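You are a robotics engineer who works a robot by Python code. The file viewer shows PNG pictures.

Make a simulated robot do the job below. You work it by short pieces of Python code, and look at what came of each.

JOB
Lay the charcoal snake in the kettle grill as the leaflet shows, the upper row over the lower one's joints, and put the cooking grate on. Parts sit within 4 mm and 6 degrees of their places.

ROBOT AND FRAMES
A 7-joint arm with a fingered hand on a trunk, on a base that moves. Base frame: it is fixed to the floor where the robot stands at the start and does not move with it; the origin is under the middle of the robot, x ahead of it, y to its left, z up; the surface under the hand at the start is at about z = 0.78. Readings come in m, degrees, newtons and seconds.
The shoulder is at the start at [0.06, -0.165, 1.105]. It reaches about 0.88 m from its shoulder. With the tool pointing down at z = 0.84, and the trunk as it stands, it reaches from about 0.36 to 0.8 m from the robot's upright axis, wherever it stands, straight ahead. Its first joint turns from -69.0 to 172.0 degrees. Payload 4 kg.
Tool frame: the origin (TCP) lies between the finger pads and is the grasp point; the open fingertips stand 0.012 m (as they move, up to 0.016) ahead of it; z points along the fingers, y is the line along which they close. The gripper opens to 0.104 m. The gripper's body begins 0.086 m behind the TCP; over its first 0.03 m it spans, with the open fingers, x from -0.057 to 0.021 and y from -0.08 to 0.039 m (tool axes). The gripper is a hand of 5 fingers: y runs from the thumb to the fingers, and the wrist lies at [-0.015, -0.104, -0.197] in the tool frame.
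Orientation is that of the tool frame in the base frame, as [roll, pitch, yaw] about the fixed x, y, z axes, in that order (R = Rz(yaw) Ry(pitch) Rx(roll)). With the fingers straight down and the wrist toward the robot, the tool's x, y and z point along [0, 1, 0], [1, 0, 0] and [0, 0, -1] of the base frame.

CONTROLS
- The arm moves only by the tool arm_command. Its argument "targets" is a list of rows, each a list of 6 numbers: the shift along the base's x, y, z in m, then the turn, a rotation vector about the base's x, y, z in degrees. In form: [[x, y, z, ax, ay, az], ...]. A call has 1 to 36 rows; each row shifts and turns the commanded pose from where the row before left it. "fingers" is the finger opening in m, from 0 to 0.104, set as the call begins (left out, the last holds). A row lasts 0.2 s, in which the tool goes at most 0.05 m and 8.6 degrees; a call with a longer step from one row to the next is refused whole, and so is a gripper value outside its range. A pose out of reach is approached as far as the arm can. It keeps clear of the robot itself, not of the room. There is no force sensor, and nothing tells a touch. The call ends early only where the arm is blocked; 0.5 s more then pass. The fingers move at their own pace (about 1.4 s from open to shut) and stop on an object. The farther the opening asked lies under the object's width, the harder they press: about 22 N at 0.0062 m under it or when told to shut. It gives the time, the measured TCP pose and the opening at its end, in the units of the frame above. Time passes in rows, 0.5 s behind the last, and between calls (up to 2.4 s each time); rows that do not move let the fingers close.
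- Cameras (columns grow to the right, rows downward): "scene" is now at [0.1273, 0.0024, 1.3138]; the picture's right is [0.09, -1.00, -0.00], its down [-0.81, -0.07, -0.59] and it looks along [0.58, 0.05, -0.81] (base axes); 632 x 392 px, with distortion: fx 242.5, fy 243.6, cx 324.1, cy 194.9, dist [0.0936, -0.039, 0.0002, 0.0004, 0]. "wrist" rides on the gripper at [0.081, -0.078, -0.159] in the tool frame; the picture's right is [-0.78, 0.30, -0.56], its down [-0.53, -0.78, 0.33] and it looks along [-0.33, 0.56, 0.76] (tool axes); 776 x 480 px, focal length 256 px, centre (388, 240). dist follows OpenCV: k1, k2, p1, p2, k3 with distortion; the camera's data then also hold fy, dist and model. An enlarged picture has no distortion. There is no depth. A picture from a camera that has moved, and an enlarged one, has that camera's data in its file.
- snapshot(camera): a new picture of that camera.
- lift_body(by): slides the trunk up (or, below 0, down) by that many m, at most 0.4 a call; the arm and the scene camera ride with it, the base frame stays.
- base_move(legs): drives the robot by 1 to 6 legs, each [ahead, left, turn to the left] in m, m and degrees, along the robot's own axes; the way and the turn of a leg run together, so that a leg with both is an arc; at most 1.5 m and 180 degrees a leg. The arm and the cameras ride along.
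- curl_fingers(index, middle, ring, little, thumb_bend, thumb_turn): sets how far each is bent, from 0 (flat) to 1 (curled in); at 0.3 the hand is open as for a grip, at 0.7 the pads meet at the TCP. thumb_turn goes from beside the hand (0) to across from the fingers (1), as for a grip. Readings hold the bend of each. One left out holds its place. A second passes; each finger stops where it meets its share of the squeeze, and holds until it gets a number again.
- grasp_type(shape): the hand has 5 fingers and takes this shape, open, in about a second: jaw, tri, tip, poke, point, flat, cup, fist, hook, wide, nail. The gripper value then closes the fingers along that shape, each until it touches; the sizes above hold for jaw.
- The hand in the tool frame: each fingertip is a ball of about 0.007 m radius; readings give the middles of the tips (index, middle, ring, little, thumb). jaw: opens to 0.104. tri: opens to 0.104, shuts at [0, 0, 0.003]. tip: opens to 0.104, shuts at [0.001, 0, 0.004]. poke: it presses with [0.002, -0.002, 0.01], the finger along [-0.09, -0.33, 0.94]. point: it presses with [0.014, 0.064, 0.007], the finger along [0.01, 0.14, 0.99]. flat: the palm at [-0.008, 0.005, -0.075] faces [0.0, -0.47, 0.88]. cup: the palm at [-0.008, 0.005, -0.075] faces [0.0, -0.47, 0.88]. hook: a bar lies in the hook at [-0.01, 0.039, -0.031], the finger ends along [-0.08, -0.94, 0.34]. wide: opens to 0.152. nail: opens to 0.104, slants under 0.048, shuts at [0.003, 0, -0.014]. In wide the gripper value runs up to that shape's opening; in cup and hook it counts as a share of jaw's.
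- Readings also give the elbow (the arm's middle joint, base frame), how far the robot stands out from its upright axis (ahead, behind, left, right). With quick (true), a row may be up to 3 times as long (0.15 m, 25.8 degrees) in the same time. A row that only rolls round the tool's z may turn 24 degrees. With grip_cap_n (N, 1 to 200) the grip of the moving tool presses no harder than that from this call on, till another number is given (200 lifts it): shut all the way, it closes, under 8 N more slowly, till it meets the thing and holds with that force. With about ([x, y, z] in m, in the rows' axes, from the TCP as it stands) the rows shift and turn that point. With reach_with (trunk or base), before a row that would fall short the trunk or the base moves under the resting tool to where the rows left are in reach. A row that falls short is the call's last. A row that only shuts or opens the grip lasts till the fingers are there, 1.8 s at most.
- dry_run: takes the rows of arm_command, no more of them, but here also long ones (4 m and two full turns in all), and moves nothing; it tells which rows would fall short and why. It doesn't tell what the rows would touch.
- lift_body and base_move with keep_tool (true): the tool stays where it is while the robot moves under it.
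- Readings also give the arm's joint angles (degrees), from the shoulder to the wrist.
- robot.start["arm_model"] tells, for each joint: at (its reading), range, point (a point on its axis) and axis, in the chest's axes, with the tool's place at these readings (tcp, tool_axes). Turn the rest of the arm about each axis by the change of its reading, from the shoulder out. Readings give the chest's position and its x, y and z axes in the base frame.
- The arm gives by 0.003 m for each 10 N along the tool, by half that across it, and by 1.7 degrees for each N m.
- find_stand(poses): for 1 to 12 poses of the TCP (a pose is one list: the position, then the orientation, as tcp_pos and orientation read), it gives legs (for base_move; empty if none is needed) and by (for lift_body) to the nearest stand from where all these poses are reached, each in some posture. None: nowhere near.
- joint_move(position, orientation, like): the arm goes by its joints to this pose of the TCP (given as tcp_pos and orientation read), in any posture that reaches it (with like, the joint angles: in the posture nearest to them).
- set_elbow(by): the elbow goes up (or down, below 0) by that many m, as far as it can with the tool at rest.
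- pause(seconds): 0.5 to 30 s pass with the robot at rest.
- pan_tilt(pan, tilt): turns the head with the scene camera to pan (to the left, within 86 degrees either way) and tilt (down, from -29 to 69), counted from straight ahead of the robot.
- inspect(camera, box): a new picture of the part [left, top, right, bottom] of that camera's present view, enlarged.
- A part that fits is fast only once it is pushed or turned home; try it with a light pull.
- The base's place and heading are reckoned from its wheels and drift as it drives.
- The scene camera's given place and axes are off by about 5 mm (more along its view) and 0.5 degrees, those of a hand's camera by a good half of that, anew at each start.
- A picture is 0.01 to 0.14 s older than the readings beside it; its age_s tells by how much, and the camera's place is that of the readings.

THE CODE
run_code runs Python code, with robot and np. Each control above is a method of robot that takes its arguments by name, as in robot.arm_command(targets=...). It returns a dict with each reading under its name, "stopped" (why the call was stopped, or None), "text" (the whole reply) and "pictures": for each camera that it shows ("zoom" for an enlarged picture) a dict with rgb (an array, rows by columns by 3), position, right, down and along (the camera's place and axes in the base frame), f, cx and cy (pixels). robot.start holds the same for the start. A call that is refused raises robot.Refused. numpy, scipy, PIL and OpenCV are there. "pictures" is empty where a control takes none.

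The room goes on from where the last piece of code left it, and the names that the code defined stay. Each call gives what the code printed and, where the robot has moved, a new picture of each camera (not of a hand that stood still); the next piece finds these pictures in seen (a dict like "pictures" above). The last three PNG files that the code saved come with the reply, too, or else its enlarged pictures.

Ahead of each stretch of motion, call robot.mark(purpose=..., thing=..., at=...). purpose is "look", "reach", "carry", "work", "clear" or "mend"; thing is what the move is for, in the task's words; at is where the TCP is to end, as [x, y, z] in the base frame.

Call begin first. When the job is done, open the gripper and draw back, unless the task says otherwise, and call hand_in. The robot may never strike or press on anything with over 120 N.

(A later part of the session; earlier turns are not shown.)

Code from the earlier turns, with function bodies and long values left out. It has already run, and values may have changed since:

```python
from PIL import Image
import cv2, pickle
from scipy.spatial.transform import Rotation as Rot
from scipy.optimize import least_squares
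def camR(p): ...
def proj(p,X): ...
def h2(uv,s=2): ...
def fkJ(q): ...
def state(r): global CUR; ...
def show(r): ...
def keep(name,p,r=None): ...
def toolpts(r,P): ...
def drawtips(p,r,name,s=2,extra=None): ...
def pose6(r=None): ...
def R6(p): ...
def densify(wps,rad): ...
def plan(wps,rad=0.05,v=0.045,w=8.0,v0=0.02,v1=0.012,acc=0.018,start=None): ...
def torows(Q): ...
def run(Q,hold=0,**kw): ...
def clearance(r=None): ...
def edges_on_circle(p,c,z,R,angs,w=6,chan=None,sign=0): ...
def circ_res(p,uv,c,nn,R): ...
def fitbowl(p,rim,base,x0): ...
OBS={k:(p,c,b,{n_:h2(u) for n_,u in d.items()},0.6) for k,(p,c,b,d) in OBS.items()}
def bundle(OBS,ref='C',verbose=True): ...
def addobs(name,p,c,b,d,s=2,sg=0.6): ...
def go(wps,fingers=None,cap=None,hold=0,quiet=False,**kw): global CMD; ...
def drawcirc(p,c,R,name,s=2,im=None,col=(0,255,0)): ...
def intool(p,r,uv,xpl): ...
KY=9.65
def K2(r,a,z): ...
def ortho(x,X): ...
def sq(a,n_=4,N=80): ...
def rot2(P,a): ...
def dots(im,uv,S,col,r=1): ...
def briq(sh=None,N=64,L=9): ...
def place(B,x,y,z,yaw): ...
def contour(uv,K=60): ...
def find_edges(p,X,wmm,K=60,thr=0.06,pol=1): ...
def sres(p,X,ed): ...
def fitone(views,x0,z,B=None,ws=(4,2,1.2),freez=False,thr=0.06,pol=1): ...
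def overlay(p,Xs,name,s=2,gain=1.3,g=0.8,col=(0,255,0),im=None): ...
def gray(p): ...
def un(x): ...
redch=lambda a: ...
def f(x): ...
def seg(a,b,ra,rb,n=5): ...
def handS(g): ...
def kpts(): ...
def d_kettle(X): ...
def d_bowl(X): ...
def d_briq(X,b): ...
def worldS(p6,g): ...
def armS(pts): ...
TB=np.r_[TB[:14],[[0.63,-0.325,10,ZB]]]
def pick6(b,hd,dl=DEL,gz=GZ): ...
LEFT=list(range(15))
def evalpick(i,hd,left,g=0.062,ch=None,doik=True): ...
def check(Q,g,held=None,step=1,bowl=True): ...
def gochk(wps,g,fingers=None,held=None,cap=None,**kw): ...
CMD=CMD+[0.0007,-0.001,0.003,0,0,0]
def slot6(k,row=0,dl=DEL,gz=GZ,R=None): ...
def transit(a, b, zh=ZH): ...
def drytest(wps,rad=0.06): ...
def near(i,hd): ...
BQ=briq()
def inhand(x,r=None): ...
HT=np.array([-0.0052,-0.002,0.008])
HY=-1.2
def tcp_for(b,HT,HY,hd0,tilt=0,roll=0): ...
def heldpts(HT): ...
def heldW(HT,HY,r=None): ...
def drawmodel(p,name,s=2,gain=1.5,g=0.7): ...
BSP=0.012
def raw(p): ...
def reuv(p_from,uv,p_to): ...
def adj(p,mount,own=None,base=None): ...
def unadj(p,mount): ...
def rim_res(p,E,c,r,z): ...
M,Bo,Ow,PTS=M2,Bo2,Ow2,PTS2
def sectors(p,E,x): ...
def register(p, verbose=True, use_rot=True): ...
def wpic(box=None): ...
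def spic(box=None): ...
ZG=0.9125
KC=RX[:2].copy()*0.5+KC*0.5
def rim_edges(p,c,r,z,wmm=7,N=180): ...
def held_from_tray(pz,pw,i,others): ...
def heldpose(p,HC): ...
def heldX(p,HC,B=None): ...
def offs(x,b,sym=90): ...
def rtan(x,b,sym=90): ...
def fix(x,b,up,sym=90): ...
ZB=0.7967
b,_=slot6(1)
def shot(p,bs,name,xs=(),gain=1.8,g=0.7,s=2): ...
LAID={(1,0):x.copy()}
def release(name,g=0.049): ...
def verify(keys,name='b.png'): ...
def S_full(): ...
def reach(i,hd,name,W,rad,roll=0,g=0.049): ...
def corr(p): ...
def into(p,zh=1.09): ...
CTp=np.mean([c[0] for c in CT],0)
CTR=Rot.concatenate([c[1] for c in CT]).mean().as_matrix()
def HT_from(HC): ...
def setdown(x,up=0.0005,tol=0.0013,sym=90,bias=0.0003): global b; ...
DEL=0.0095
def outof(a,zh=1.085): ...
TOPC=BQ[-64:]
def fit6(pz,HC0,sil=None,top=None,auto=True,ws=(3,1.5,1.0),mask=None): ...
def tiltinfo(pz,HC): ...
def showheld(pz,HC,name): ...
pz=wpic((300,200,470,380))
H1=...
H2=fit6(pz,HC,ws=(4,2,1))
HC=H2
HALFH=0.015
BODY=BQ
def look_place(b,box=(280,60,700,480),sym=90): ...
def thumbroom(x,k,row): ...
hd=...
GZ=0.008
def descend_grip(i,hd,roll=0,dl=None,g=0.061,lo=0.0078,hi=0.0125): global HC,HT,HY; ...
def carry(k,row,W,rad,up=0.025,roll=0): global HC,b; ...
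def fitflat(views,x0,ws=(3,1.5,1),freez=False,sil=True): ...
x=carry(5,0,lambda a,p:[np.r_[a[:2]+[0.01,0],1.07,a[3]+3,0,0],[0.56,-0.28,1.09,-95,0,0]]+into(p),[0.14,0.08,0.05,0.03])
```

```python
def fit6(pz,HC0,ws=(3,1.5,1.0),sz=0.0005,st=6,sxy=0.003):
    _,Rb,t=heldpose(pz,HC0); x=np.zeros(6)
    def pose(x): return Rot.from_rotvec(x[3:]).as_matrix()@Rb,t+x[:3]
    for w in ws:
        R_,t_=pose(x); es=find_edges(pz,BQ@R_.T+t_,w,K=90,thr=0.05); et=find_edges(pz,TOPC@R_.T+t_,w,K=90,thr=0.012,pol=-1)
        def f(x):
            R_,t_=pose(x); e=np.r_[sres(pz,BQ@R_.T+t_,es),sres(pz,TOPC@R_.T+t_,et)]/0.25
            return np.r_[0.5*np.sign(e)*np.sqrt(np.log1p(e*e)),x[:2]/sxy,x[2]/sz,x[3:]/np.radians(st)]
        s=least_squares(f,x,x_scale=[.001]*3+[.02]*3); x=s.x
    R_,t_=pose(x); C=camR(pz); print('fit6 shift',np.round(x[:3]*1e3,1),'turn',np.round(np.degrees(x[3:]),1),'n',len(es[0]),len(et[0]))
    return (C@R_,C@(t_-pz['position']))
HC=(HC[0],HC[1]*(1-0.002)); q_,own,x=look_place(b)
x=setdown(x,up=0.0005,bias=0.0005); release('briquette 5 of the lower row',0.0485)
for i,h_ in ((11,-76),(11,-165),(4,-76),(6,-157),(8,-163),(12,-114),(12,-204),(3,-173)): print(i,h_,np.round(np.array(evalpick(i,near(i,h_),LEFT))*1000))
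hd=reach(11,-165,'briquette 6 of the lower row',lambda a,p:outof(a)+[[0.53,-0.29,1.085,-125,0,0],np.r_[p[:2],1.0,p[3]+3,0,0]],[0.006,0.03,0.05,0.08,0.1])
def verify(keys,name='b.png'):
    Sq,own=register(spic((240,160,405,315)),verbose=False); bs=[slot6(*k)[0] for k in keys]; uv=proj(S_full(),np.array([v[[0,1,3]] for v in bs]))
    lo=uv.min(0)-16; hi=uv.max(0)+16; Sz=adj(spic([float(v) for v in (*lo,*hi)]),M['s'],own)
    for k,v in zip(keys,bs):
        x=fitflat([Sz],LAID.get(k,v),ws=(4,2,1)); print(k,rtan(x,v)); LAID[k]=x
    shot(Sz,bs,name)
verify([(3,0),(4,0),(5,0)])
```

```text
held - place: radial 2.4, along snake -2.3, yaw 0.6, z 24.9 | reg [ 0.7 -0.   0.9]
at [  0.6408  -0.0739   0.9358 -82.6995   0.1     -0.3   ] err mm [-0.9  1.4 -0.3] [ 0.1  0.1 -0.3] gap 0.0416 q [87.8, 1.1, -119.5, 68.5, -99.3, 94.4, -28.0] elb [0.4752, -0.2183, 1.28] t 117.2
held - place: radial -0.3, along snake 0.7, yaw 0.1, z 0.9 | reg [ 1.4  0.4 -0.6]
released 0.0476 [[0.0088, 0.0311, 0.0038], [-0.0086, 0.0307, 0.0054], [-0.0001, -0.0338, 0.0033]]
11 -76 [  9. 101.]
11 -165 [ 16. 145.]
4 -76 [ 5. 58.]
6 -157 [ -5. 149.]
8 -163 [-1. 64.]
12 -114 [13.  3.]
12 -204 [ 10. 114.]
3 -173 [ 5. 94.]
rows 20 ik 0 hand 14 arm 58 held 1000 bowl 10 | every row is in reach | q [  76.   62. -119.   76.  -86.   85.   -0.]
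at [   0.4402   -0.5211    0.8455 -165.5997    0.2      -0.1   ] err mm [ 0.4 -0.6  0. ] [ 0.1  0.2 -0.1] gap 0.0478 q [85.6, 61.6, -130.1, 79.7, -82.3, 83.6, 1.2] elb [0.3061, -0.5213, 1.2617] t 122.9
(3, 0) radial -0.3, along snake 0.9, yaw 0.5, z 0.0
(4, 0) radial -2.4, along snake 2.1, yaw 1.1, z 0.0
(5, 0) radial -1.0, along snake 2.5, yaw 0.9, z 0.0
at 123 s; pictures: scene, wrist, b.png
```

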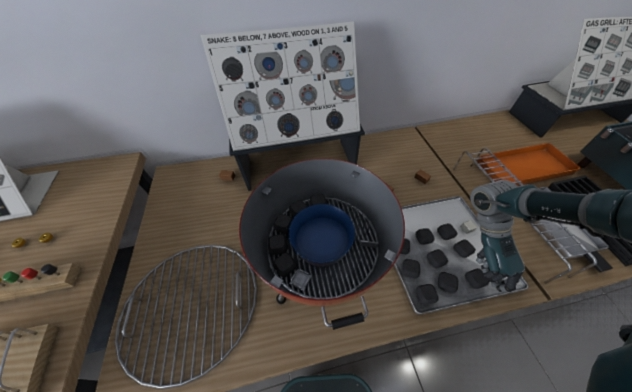

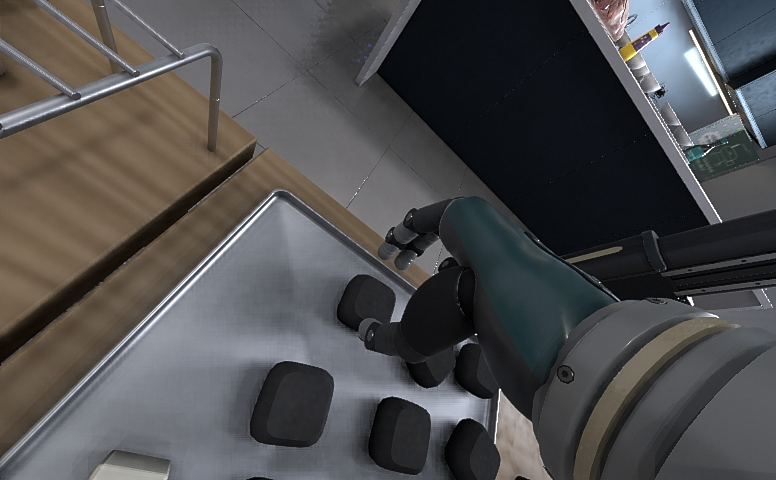

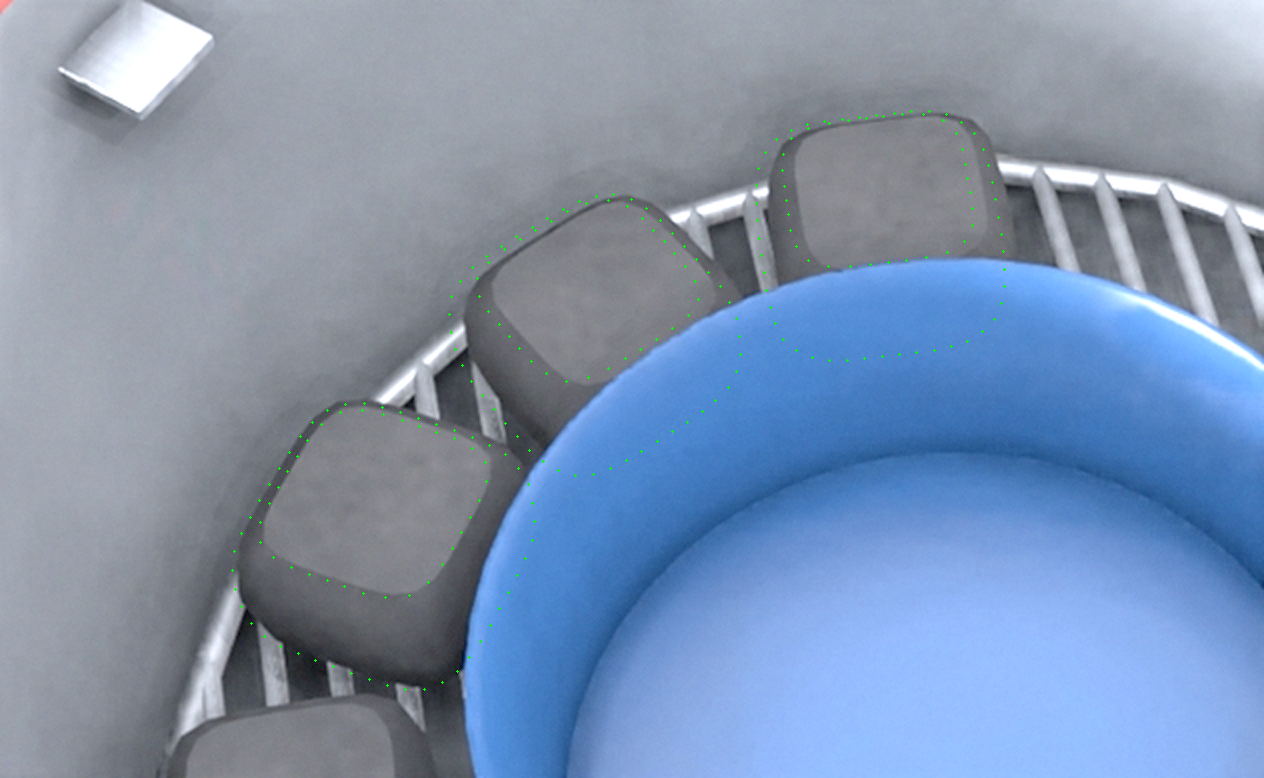

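```python
def bar_offsets(p,excl=(),rmin=0.088,zc=None):
    # lateral offset (kettle y) of each visible bar against the model, by short pieces
    zc=ZG-0.002 if zc is None else zc; G=gray(p); out=[]; t=np.arange(-0.006,0.00601,0.0002)
    for k in range(-11,12):
        L=np.sqrt(0.14**2-(k*BSP)**2)
        for x0 in np.arange(-L+0.005,L-0.005,0.008):
            if np.hypot(x0,k*BSP)<rmin: continue
            P=np.stack(np.meshgrid(x0+np.linspace(-0.004,0.004,9),k*BSP+t),-1).reshape(-1,2); X=np.c_[rot2(P,KY)+KC,np.full(len(P),zc)]
            if ((X[0]-p['position'])@camR(p)[2])<0.03: continue
            uv=proj(p,X).astype(np.float32)
            if uv.min()<1 or uv[:,0].max()>G.shape[1]-2 or uv[:,1].max()>G.shape[0]-2: continue
            V=cv2.remap(G,uv[None,:,0],uv[None,:,1],cv2.INTER_LINEAR).reshape(len(t),9); v=V.mean(1)
            lo=max(v[:5].mean(),v[-5:].mean()); hi=v.max()
            if hi-lo<0.3 or abs(v[:5].mean()-v[-5:].mean())>0.25*(hi-lo) or (V-v[:,None]).std()>0.2*(hi-lo): continue
            m=np.where(v>lo+0.3*(hi-lo))[0]; w=t[m[-1]]-t[m[0]]
            if 0.0025<w<0.0075: out.append([x0,k*BSP,(t[m[0]]+t[m[-1]])/2,w])
    return np.array(out).reshape(-1,4)
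def barsum(o):
    s=''
    for nm,m in (('far',o[:,0]>0.07),('near',o[:,0]<-0.07),('left',(abs(o[:,0])<=0.07)&(o[:,1]>0)),('right',(abs(o[:,0])<=0.07)&(o[:,1]<0))):
        if m.sum()>2: s+=' %s %.2f (n%d, w%.1f, sd%.2f)'%(nm,np.median(o[m,2])*1e3,m.sum(),np.median(o[m,3])*1e3,o[m,2].std()*1e3)
    return s
Sq,own=register(spic((240,160,405,315))); print('now',barsum(bar_offsets(Sq)))
Sz=adj(spic((270,185,385,300)),M['s'],own); print('now z',barsum(bar_offsets(Sz))); drawmodel(Sz,'a.png')
for k in ('Sp','Ki','Wn','W0','Wiz','Wjz','Wbz'):
    p_=adj(OBS[k][0],M[OBS[k][1]],Ow[k],Bo[OBS[k][2]]); print(k,barsum(bar_offsets(p_)))
print('last pre-place',barsum(bar_offsets(q_)),barsum(bar_offsets(q_,zc=ZG-0.003))); drawmodel(q_,'b.png'); print(CUR['chest position'])
```

```text
reg [ 0.   0.2 -0.1] [-0.01  0.    0.01] 159 |     .  -0.1   0.0   0.1   0.1   0.0  -0.2  -0.3   0.2   0.1   0.0   0.1   0.1  -0.1  -0.1   0.1   0.3     .
now  far 0.40 (n12, w4.4, sd0.08) near 0.10 (n84, w4.2, sd0.12) left 0.05 (n4, w4.4, sd0.16) right 0.35 (n50, w4.8, sd0.16)
now z  far 0.50 (n11, w4.2, sd0.09) near -0.00 (n84, w4.0, sd0.11) left -0.00 (n3, w4.0, sd0.05) right 0.40 (n53, w4.4, sd0.15)
Sp  far 0.20 (n37, w4.2, sd0.21) near -0.10 (n84, w4.2, sd0.12) left -0.10 (n66, w4.4, sd0.11) right 0.20 (n52, w4.8, sd0.15)
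Ki  far 0.30 (n92, w4.2, sd0.16) near 0.10 (n84, w4.2, sd0.15) left -0.00 (n74, w4.2, sd0.08) right 0.50 (n67, w4.6, sd0.12)
Wn  far 0.30 (n47, w3.8, sd0.09) near -0.20 (n85, w3.4, sd0.11) left -0.10 (n69, w3.8, sd0.11) right -0.00 (n37, w4.4, sd0.11)
W0  far 0.40 (n94, w3.8, sd0.13) near 0.40 (n85, w3.6, sd0.10) left 0.20 (n72, w3.8, sd0.05) right 0.60 (n67, w4.0, sd0.10)
Wiz  far 0.10 (n93, w3.8, sd0.15) near -0.30 (n44, w3.4, sd0.10) left -0.30 (n75, w3.6, sd0.14) right -0.10 (n64, w4.6, sd0.15)
Wjz  far -0.30 (n27, w4.0, sd0.07) near -0.20 (n69, w3.8, sd0.14) left -0.30 (n75, w3.8, sd0.05) right 0.05 (n12, w5.5, sd0.15)
Wbz  far 0.60 (n93, w4.0, sd0.17) near 0.30 (n84, w3.6, sd0.19) left 0.10 (n77, w4.0, sd0.11) right 0.70 (n68, w4.2, sd0.10)
last pre-place  right 0.60 (n13, w4.0, sd0.12)  right -0.25 (n14, w4.0, sd0.15)
[0.0775, -0.0678, 1.2897]
at 123 s; pictures: a.png, b.png
```

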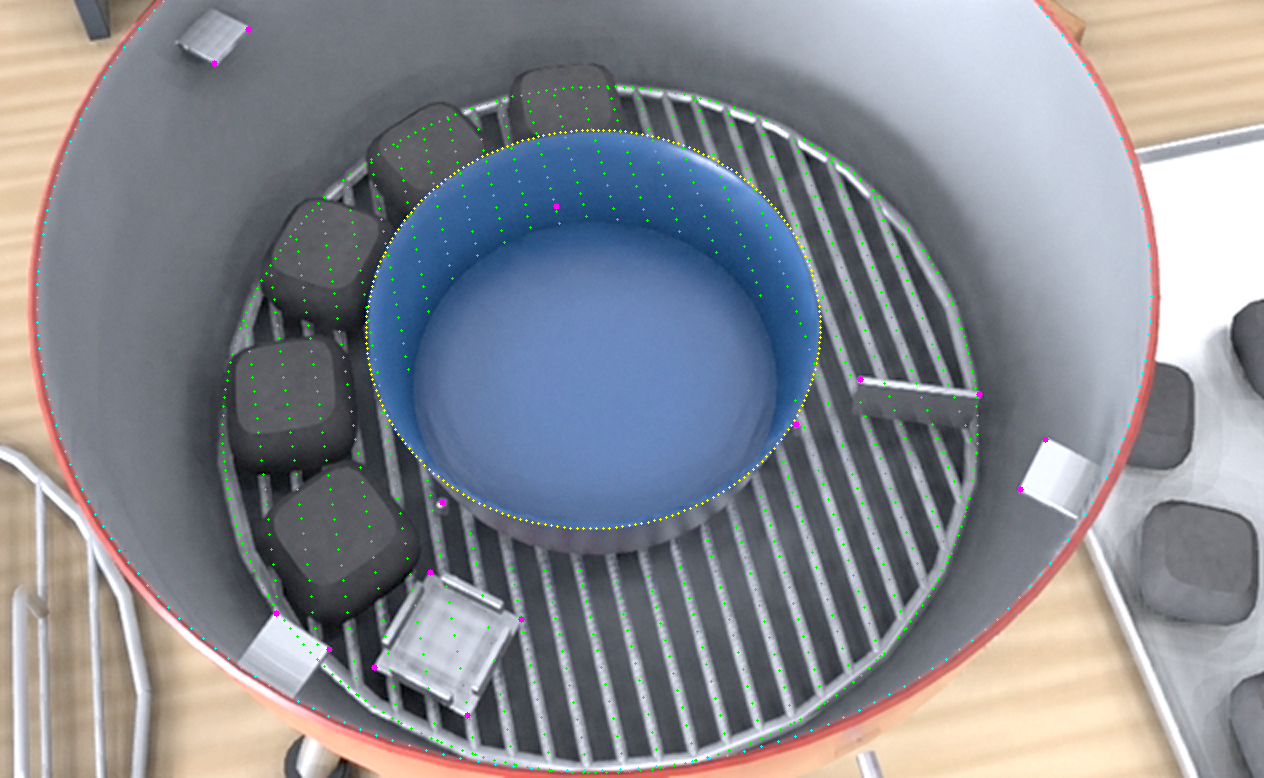

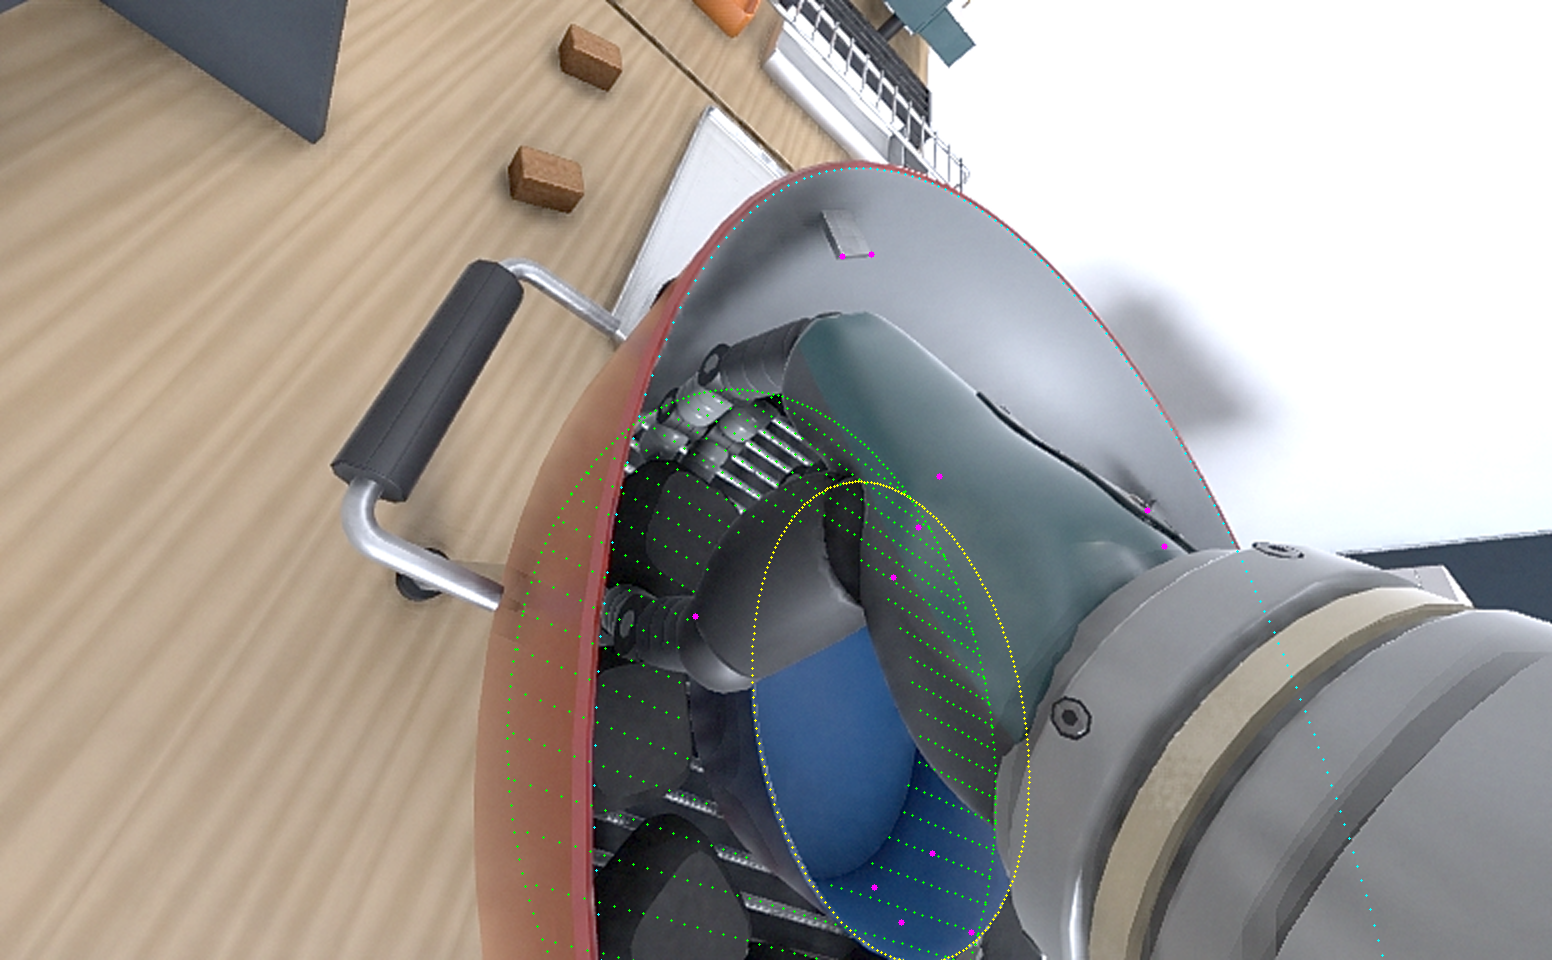

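```python
KY=9.78; KC=KC+[0,0.0001]
def slot6(k,row=0,dl=None,gz=None,R=None):
    dl=DEL if dl is None else dl; gz=GZ if gz is None else gz
    th=KY+115-30*(k-1)-15*row; R=R or (0.1162 if row==0 else 0.116)
    b=np.r_[KC+R*np.array([np.cos(np.radians(th)),np.sin(np.radians(th))]),th,ZG+0.015+0.030*row]
    return b,pick6(b,th-90,dl,gz)
def outof(a,zh=1.085):
    o=np.r_[rot2(np.array([-0.0002,0.002]),a[3]),0,0,0,0]
    return [a+o+[0,0,0.014,0,0,0],np.r_[a[:2]+o[:2],0.985+max(0,a[2]-0.94),a[3:]],np.r_[a[:2]+0.1*(KC-a[:2]),zh,a[3:]]]
for k in LAID: print(k,rtan(LAID[k],slot6(*k)[0]))
v=LAID[4,0]; p=pick6(v,v[2]-90,0.011,0.008); print(p)
robot.mark(purpose='mend',thing='briquette 4 of the lower row',at=list(map(float,p[:3])))
r=state(robot.grasp_type(shape='tip')); print(r['fingertips'])
a=CMD.copy()
r=gochk([np.r_[a[:2]+[0.01,0],1.07,a[3]+15,0,0],[0.56,-0.28,1.09,-105,0,0]]+into(p)+[p+[0,0,0.032,0,0,0]],0.05,fingers=0.051,rad=[0.14,0.08,0.05,0.03],v0=0.015)
print(CUR['fingertips'],CUR['finger_gap'])
q_,own=register(wpic((280,60,700,480))); pz=adj(wpic((280,200,470,440)),M['w'],own)
vs=[fitflat([pz],LAID[k,0]) for k in (3,4,5)]
for k,v in zip((3,4,5),vs): print(k,rtan(v,slot6(k)[0]))
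shot(pz,[slot6(k)[0] for k in (3,4,5)],'a.png',xs=vs)
```

```text
(1, 0) radial 0.3, along snake 0.1, yaw 1.0, z 0.0
(2, 0) radial 0.7, along snake -1.3, yaw 1.4, z 0.0
(3, 0) radial -0.6, along snake 1.3, yaw 0.4, z 0.0
(4, 0) radial -2.7, along snake 2.4, yaw 0.9, z 0.0
(5, 0) radial -1.2, along snake 2.8, yaw 0.8, z 0.0
[  0.6222  -0.0127   0.9355 -54.2739   0.       0.    ]
[[0.0014, 0.0582, 0.0016], [-0.0089, -0.0025, -0.0452], [-0.0252, -0.0067, -0.0555], [-0.037, -0.0072, -0.062], [-0.0002, -0.0592, 0.0017]]
rows 22 ik 4 hand 12 arm 86 held 1000 bowl 31 | every row is in reach | q [  96.   -1. -120.   82. -105.   89.  -40.]
at [  0.6202  -0.0126   0.9654 -54.4995   0.1     -0.3   ] err mm [-2.   0.1 -2.1] [-0.2  0.1 -0.3] gap 0.0511 q [93.8, -0.9, -120.2, 82.1, -106.9, 88.7, -39.1] elb [0.473, -0.2101, 1.319] t 128.9
[[0.0005, 0.0329, 0.0042], [-0.0096, -0.0043, -0.0469], [-0.0248, -0.008, -0.0546], [-0.0354, -0.0082, -0.0621], [0.0, -0.0338, 0.0027]] 0.0511
reg [ 1.2  0.6 -0.6] [0.02 0.01 0.02] 70 |  -0.1  -0.0  -0.2   0.4     .     .     .     .     .     .     .     .     .     .  -0.3   0.1   0.1   0.0
3 radial -0.2, along snake 0.3, yaw 1.4, z 0.0
4 radial -2.8, along snake 1.7, yaw 1.1, z 0.0
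5 radial -1.4, along snake 2.2, yaw 1.3, z 0.0
at 129 s; pictures: scene, wrist, a.png
```

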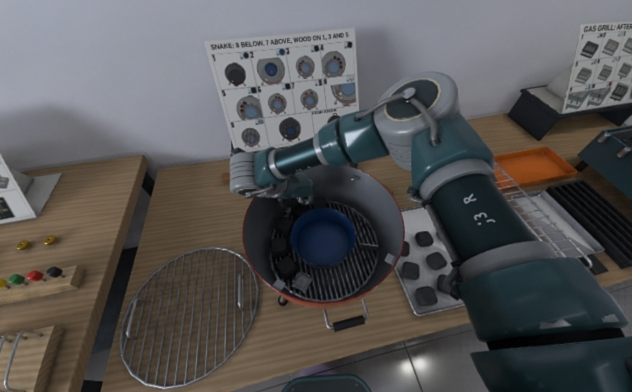

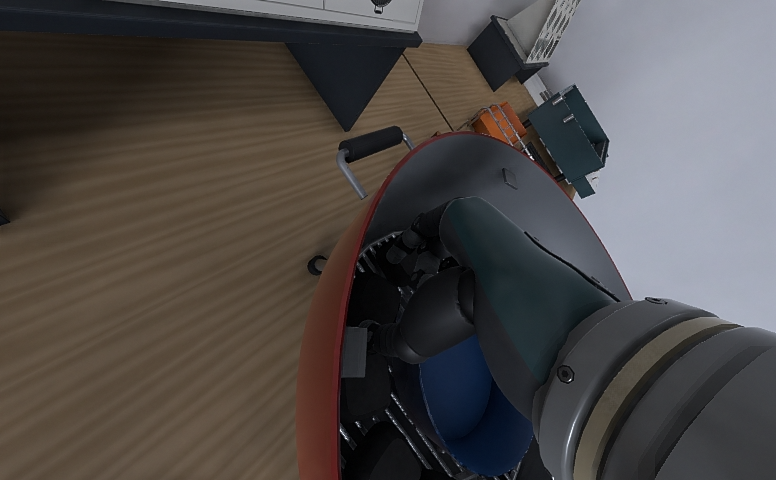

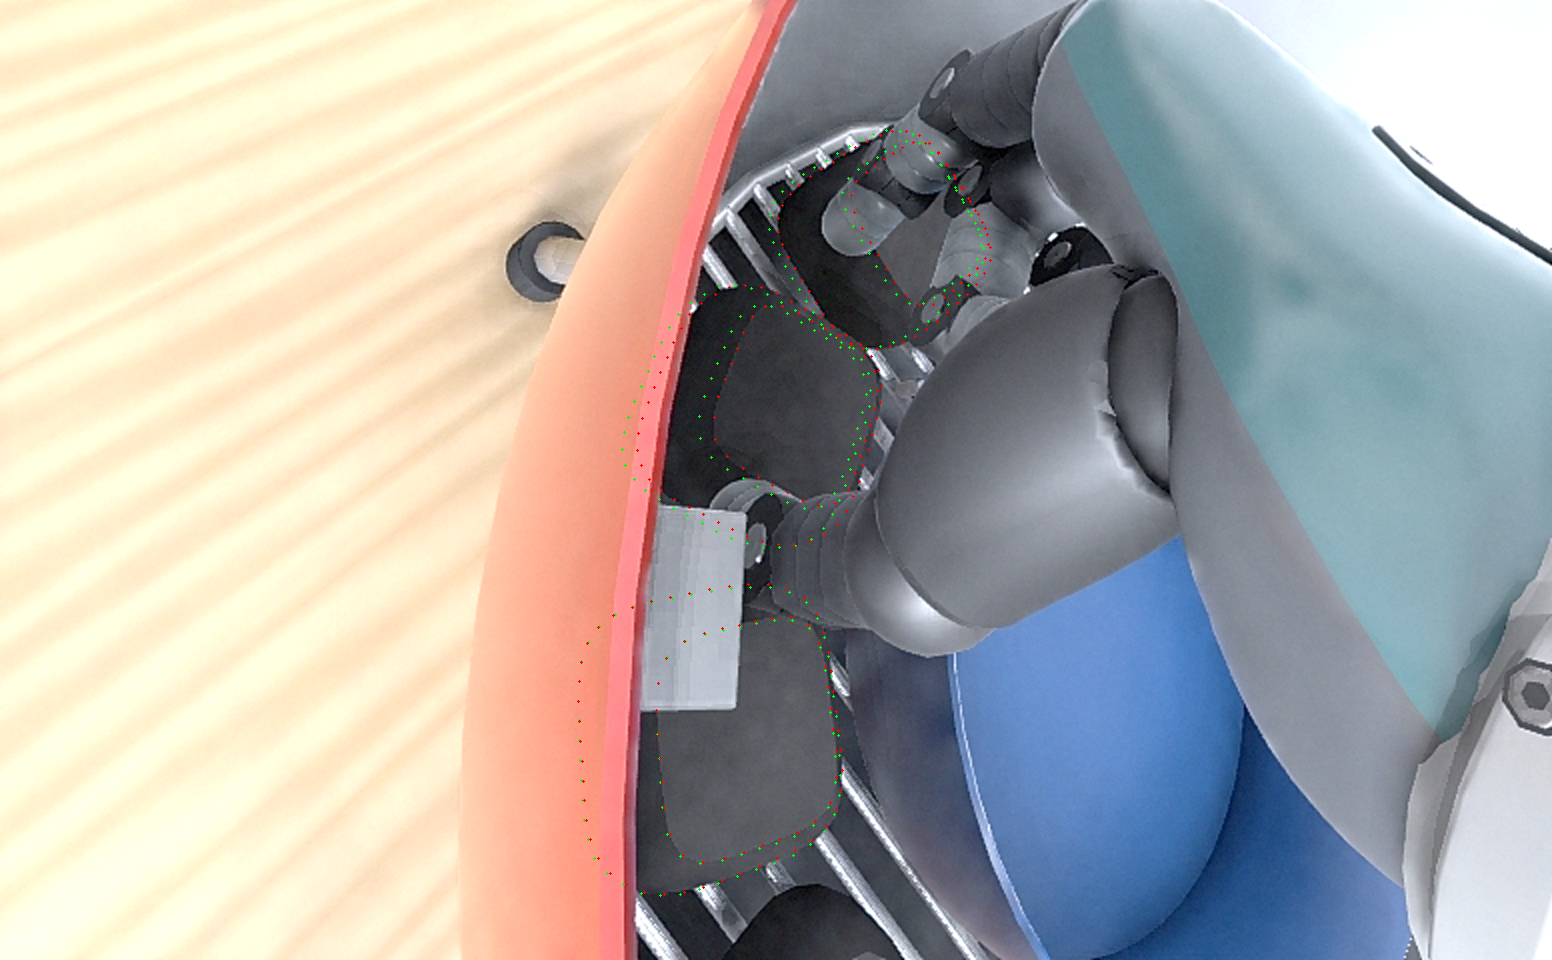

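```python
def tool_from(p):
    cam=adj(dict(position=CTp,right=CTR[:,0],down=CTR[:,1],along=CTR[:,2]),M['w'])
    Rt=camR(p).T@camR(cam); return p['position']-Rt@cam['position'],Rt
def look_laid(k,row=0,name=None,box=(300,200,470,380)):
    q_,own=register(wpic((280,60,700,480)),verbose=False); pz=adj(wpic(box),M['w'],own); v=fitflat([pz],LAID[k,row]); t,Rt=tool_from(pz)
    print((k,row),rtan(v,slot6(k,row)[0]),'| in tool',np.round(Rt.T@(v[[0,1,3]]-t)*1e3,1))
    if name: shot(pz,[slot6(k,row)[0]],name,xs=[v],s=1)
    return v,t,pz
t,Rt=tool_from(pz); v=vs[1]; p=pick6(v,v[2]-90,0.011,0.008); p[:2]+=rot2(np.array([0.0004,0]),p[3])
tgt=CMD+np.r_[p[:3]-t,p[3]-CMD[3],0,0]; m=tgt.copy(); m[2]+=0.017
r=go([m,tgt],rad=0.005,v=0.01,v0=0.008,v1=0.005)
v,t,pz=look_laid(4,name='a.png')
r=state(robot.arm_command(targets=[[0]*6],fingers=0.03,grip_cap_n=8)); print('gap',r['finger_gap'],[r['fingertips'][k] for k in (0,4)])
v,t,pz=look_laid(4,name='b.png')
```

```text
at [  0.6233  -0.013    0.9366 -54.0005   0.3      0.1   ] err mm [ 1.2 -0.  -0.5] [0.1 0.3 0.1] gap 0.0512 q [88.8, -0.6, -119.2, 80.1, -112.1, 88.8, -39.2] elb [0.4718, -0.2089, 1.2876] t 130.8
(4, 0) radial -2.0, along snake 2.3, yaw 5.8, z 0.0 | in tool [-10.7  -1.9   9. ]
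gap 0.0434 [[0.0004, 0.0292, 0.0043], [0.0003, -0.0288, 0.0029]]
(4, 0) radial -2.8, along snake 2.9, yaw 15.2, z 0.0 | in tool [-11.4  -1.3   8.8]
at 132 s; pictures: scene, wrist, a.png, b.png
```

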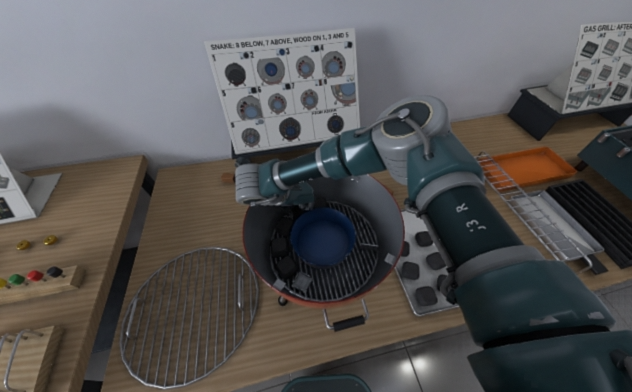

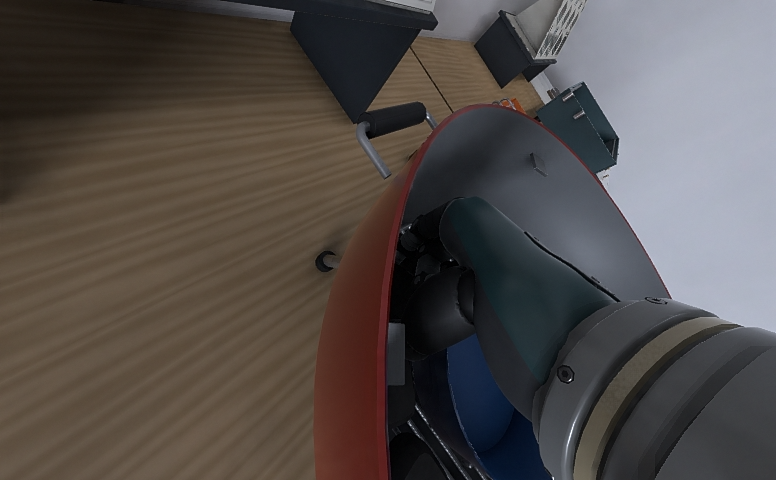

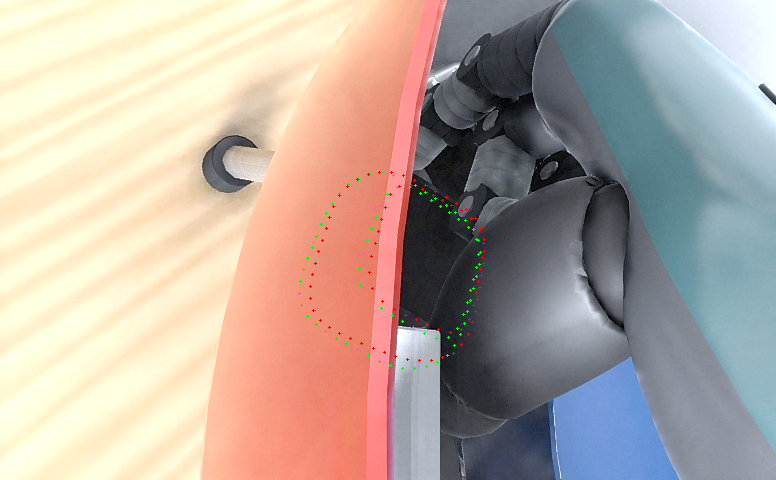

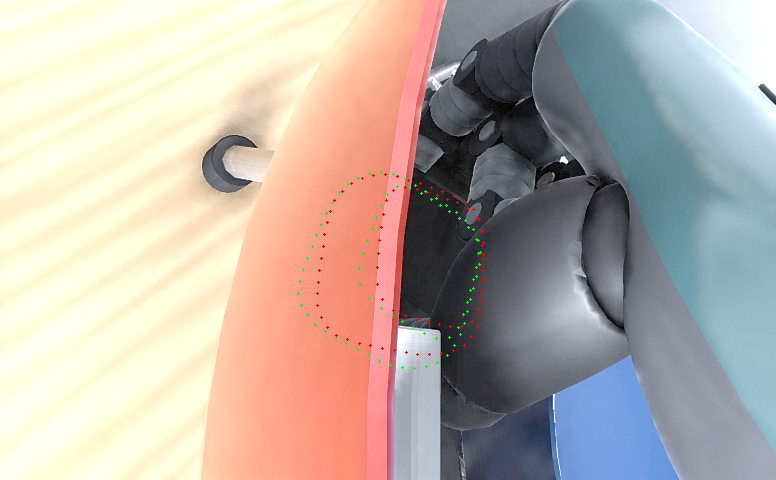

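```python
def scene_look(keys,name='b.png',upd=False,pad=16):
    Sq,own=register(spic((240,160,405,315)),verbose=False); bs=[slot6(*k)[0] for k in keys]; uv=proj(S_full(),np.array([v[[0,1,3]] for v in bs]))
    lo=uv.min(0)-pad; hi=uv.max(0)+pad; Sz=adj(spic([float(v) for v in (*lo,*hi)]),M['s'],own); xs=[]
    for k,v in zip(keys,bs):
        x=fitflat([Sz],LAID.get(k,v),ws=(4,2,1)); print(k,rtan(x,v)); xs.append(x)
        if upd: LAID[k]=x
    shot(Sz,bs,name,xs=xs); return xs
b4=slot6(4)[0]; print('tool vs place',rtan(np.r_[t[:2],b4[2],t[2]],b4))
xs=scene_look([(3,0),(4,0),(5,0)])
```

```text
tool vs place radial 8.6, along snake 3.9, yaw 0.0, z 8.8
(3, 0) radial -0.6, along snake 1.0, yaw 1.5, z 0.0
(4, 0) radial -4.0, along snake 3.5, yaw -10.9, z 0.0
(5, 0) radial -1.4, along snake 2.7, yaw 1.8, z 0.0
at 132 s; pictures: b.png
```

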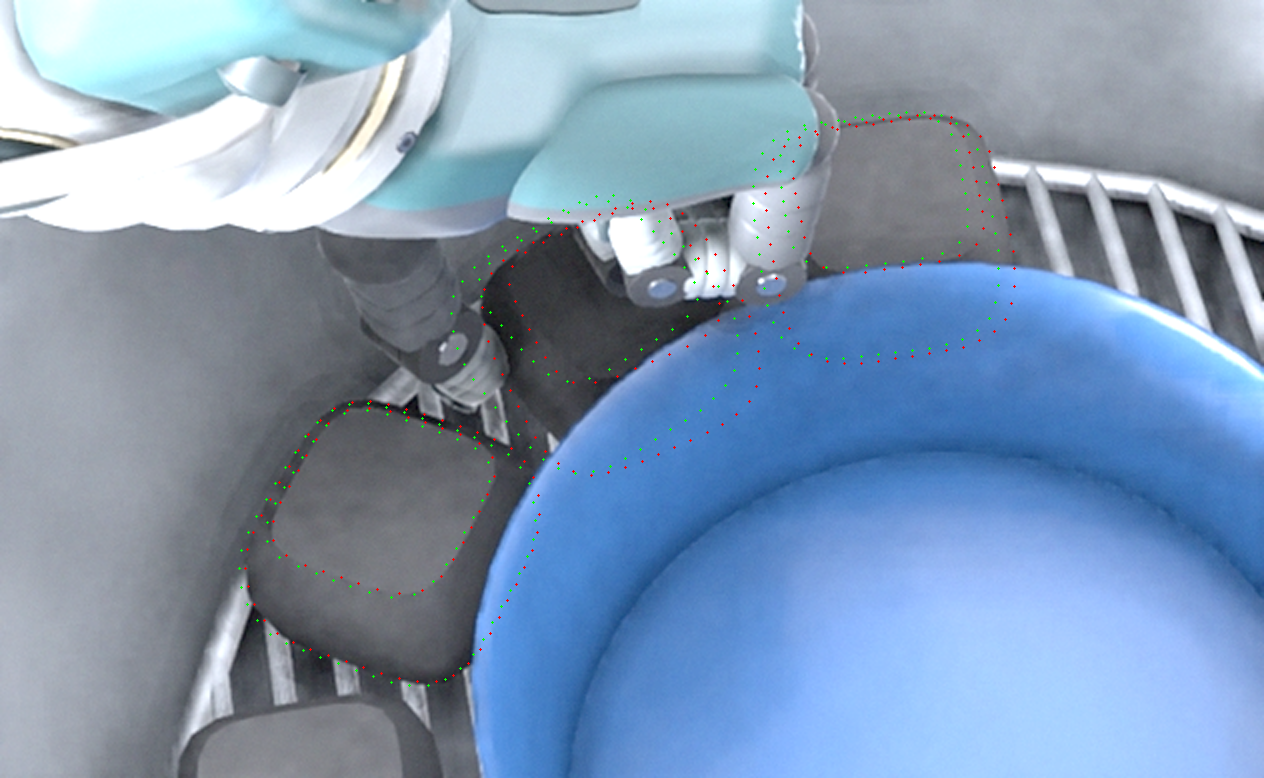

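```python
Sq,own=register(spic((240,160,405,315)),verbose=False); uv=proj(S_full(),b4[[0,1,3]])[0]
ps=[adj(spic([float(v) for v in (uv[0]-14,uv[1]-12,uv[0]+14,uv[1]+10)]),M['s'],own) for _ in range(4)]
pm=dict(ps[0]); pm['rgb']=np.mean([p_['rgb'] for p_ in ps],0)
def enh(p,lo,hi,s=2): return cv2.resize((np.clip((p['rgb'].mean(2)-lo)/(hi-lo),0,1)**0.8*255).astype(np.uint8),None,fx=s,fy=s,interpolation=cv2.INTER_CUBIC)
im=np.dstack([enh(pm,0,45)]*3).copy(); X=place(BQ,*b4[[0,1,3,2]]); dots(im,contour(proj(pm,X),48)[0],2,(0,255,0)); dots(im,proj(pm,X[-64::2]),2,(0,255,0)); Image.fromarray(im).save('a.png')
q_,own=register(wpic((280,60,700,480)),verbose=False); ps=[adj(wpic((370,240,440,330)),M['w'],own) for _ in range(4)]; pw=dict(ps[0]); pw['rgb']=np.mean([p_['rgb'] for p_ in ps],0)
im=np.dstack([enh(pw,0,35)]*3).copy(); dots(im,contour(proj(pw,X),48)[0],2,(0,255,0)); dots(im,proj(pw,X[-64::2]),2,(0,255,0)); Image.fromarray(im).save('b.png')
```

```text
at 132 s; pictures: a.png, b.png
```

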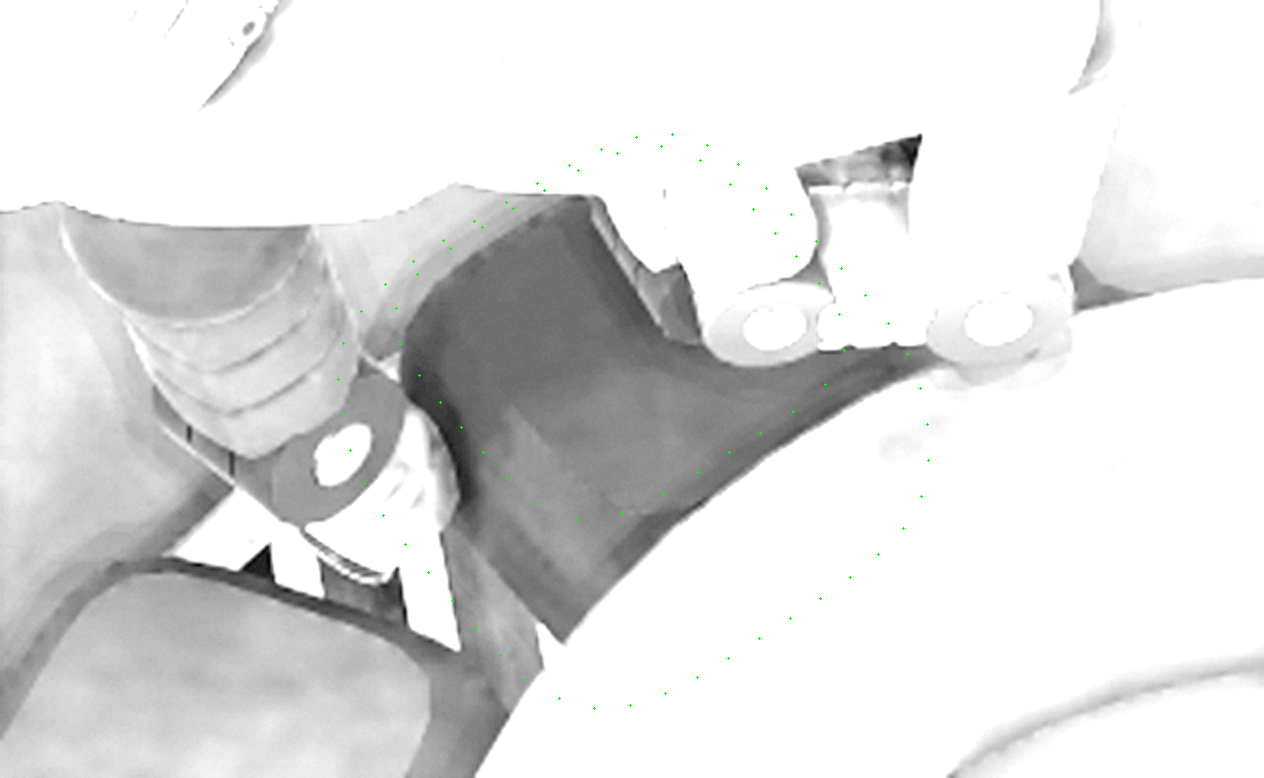

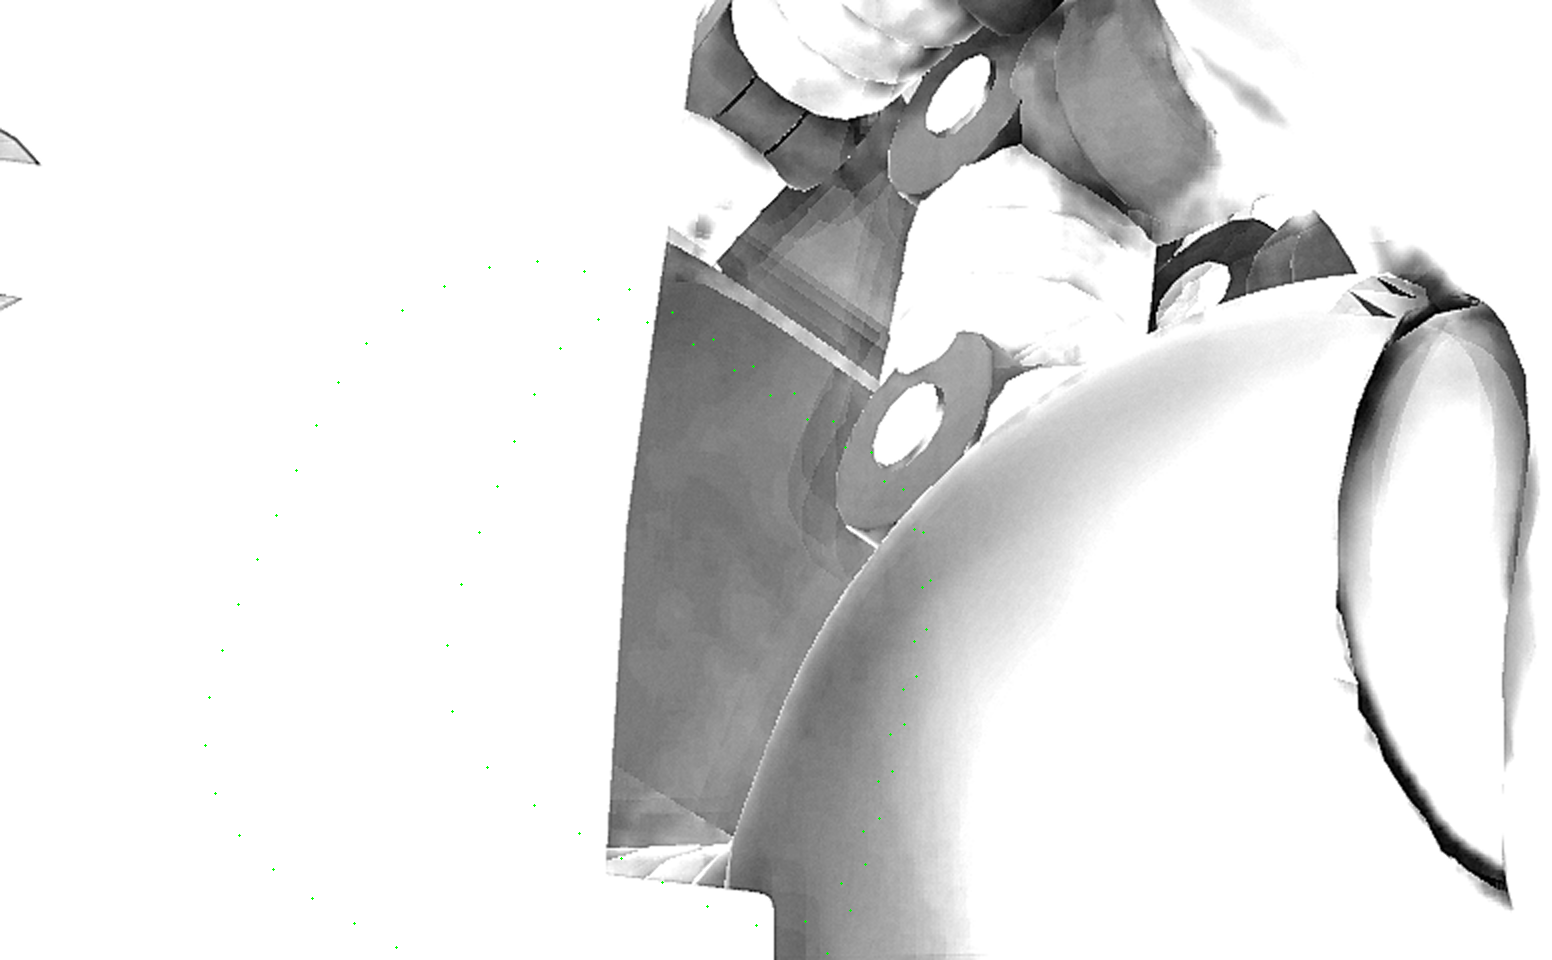

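```python
def manfit(items,x0,tilt=True):
    x=np.r_[x0,0,0]
    def XX(x,B): 
        R_=Rot.from_rotvec([x[4],x[5],0]).as_matrix()@Rot.from_euler('z',x[2],degrees=True).as_matrix(); return B@R_.T+x[[0,1,3]]
    for it in range(3):
        E=[]
        for p_,B,uv in items:
            e=np.array([h2(u) for u in uv]); C,Nn=contour(proj(p_,XX(x,B)),300); i=np.argmin(np.linalg.norm(C[None]-e[:,None],axis=2),1)
            E.append((e,Nn[i],p_['f']/((x[[0,1,3]]-p_['position'])@camR(p_)[2])/1000))
        s=least_squares(lambda x:np.concatenate([sres(p_,XX(x,B),e)/0.3 for (p_,B,_),e in zip(items,E)]+[[(x[3]-x0[3])/0.0005],x[4:]/np.radians(3 if tilt else 0.01)]),x,x_scale=[.001,.001,2,.001,.02,.02]); x=s.x
    print(np.round(s.fun*0.3,1),'tilt',np.degrees(x[4:])); return x[:4]
v=manfit([(pm,BQ,[(401,355),(412,305),(450,265),(500,228),(560,200),(500,575),(560,638),(415,400)]),(pm,TOPC,[(515,408),(560,458),(605,500),(640,513)]),(pw,BQ,[(670,227),(720,265),(800,318),(878,378)]),(pw,TOPC,[(668,245),(740,300),(870,390),(617,767),(730,833)])],LAID[4,0])
print(rtan(v,b4)); t,Rt=tool_from(pw); print(Rt.T@(v[[0,1,3]]-t))
C=camR(pw); HC=(C@Rot.from_euler('z',v[2],degrees=True).as_matrix(),C@(v[[0,1,3]]-pw['position'])); b=b4
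q_,own,x=look_place(b)
robot.mark(purpose='mend',thing='briquette 4 of the lower row',at=list(map(float,fix(x,b,0.0003)[:3])))
r=go([fix(x,b,0.0003)],v=0.003,v0=0.003,v1=0.003); q_,own,x=look_place(b)
def dark(k,row=0):
    global pm,pw
    bb=slot6(k,row)[0]; Sq,own=register(spic((240,160,405,315)),verbose=False); uv=proj(S_full(),bb[[0,1,3]])[0]
    pm=adj(spic([float(v) for v in (uv[0]-14,uv[1]-12,uv[0]+14,uv[1]+10)]),M['s'],own); X=place(BQ,*bb[[0,1,3,2]])
    im=np.dstack([enh(pm,0,60)]*3).copy(); dots(im,contour(proj(pm,X),48)[0],2,(0,255,0),2); dots(im,proj(pm,X[-64::2]),2,(0,255,0),2); Image.fromarray(im).save('a.png')
dark(4)
```

```text
[ 0.4  0.3 -0.1 -0.1 -0.7  0.8 -0.  -0.4  0.3 -0.1  0.1  0.5  0.3 -0.3  0.2  0.3  1.4 -0.5  0.1  0.2 -0.4 -0.6 -0.1 -0.2] tilt [-0.6485 -1.7238]
radial -1.7, along snake 6.3, yaw -2.8, z -0.9
[-0.0104  0.0021  0.0098]
held - place: radial -1.7, along snake 6.3, yaw -2.8, z -0.9 | reg [0.6 0.3 0.8]
at [  0.618   -0.0054   0.9377 -51.4     -0.       0.    ] err mm [-1.9  1.5 -0.7] [-0.1 -0.   0. ] gap 0.043 q [89.1, -1.0, -119.2, 80.9, -112.7, 88.1, -40.5] elb [0.4731, -0.2079, 1.2859] t 133.0
held - place: radial 0.5, along snake -1.7, yaw -0.1, z 0.9 | reg [ 0.9 -0.1  0.3]
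at 133 s; pictures: scene, wrist, a.png
```

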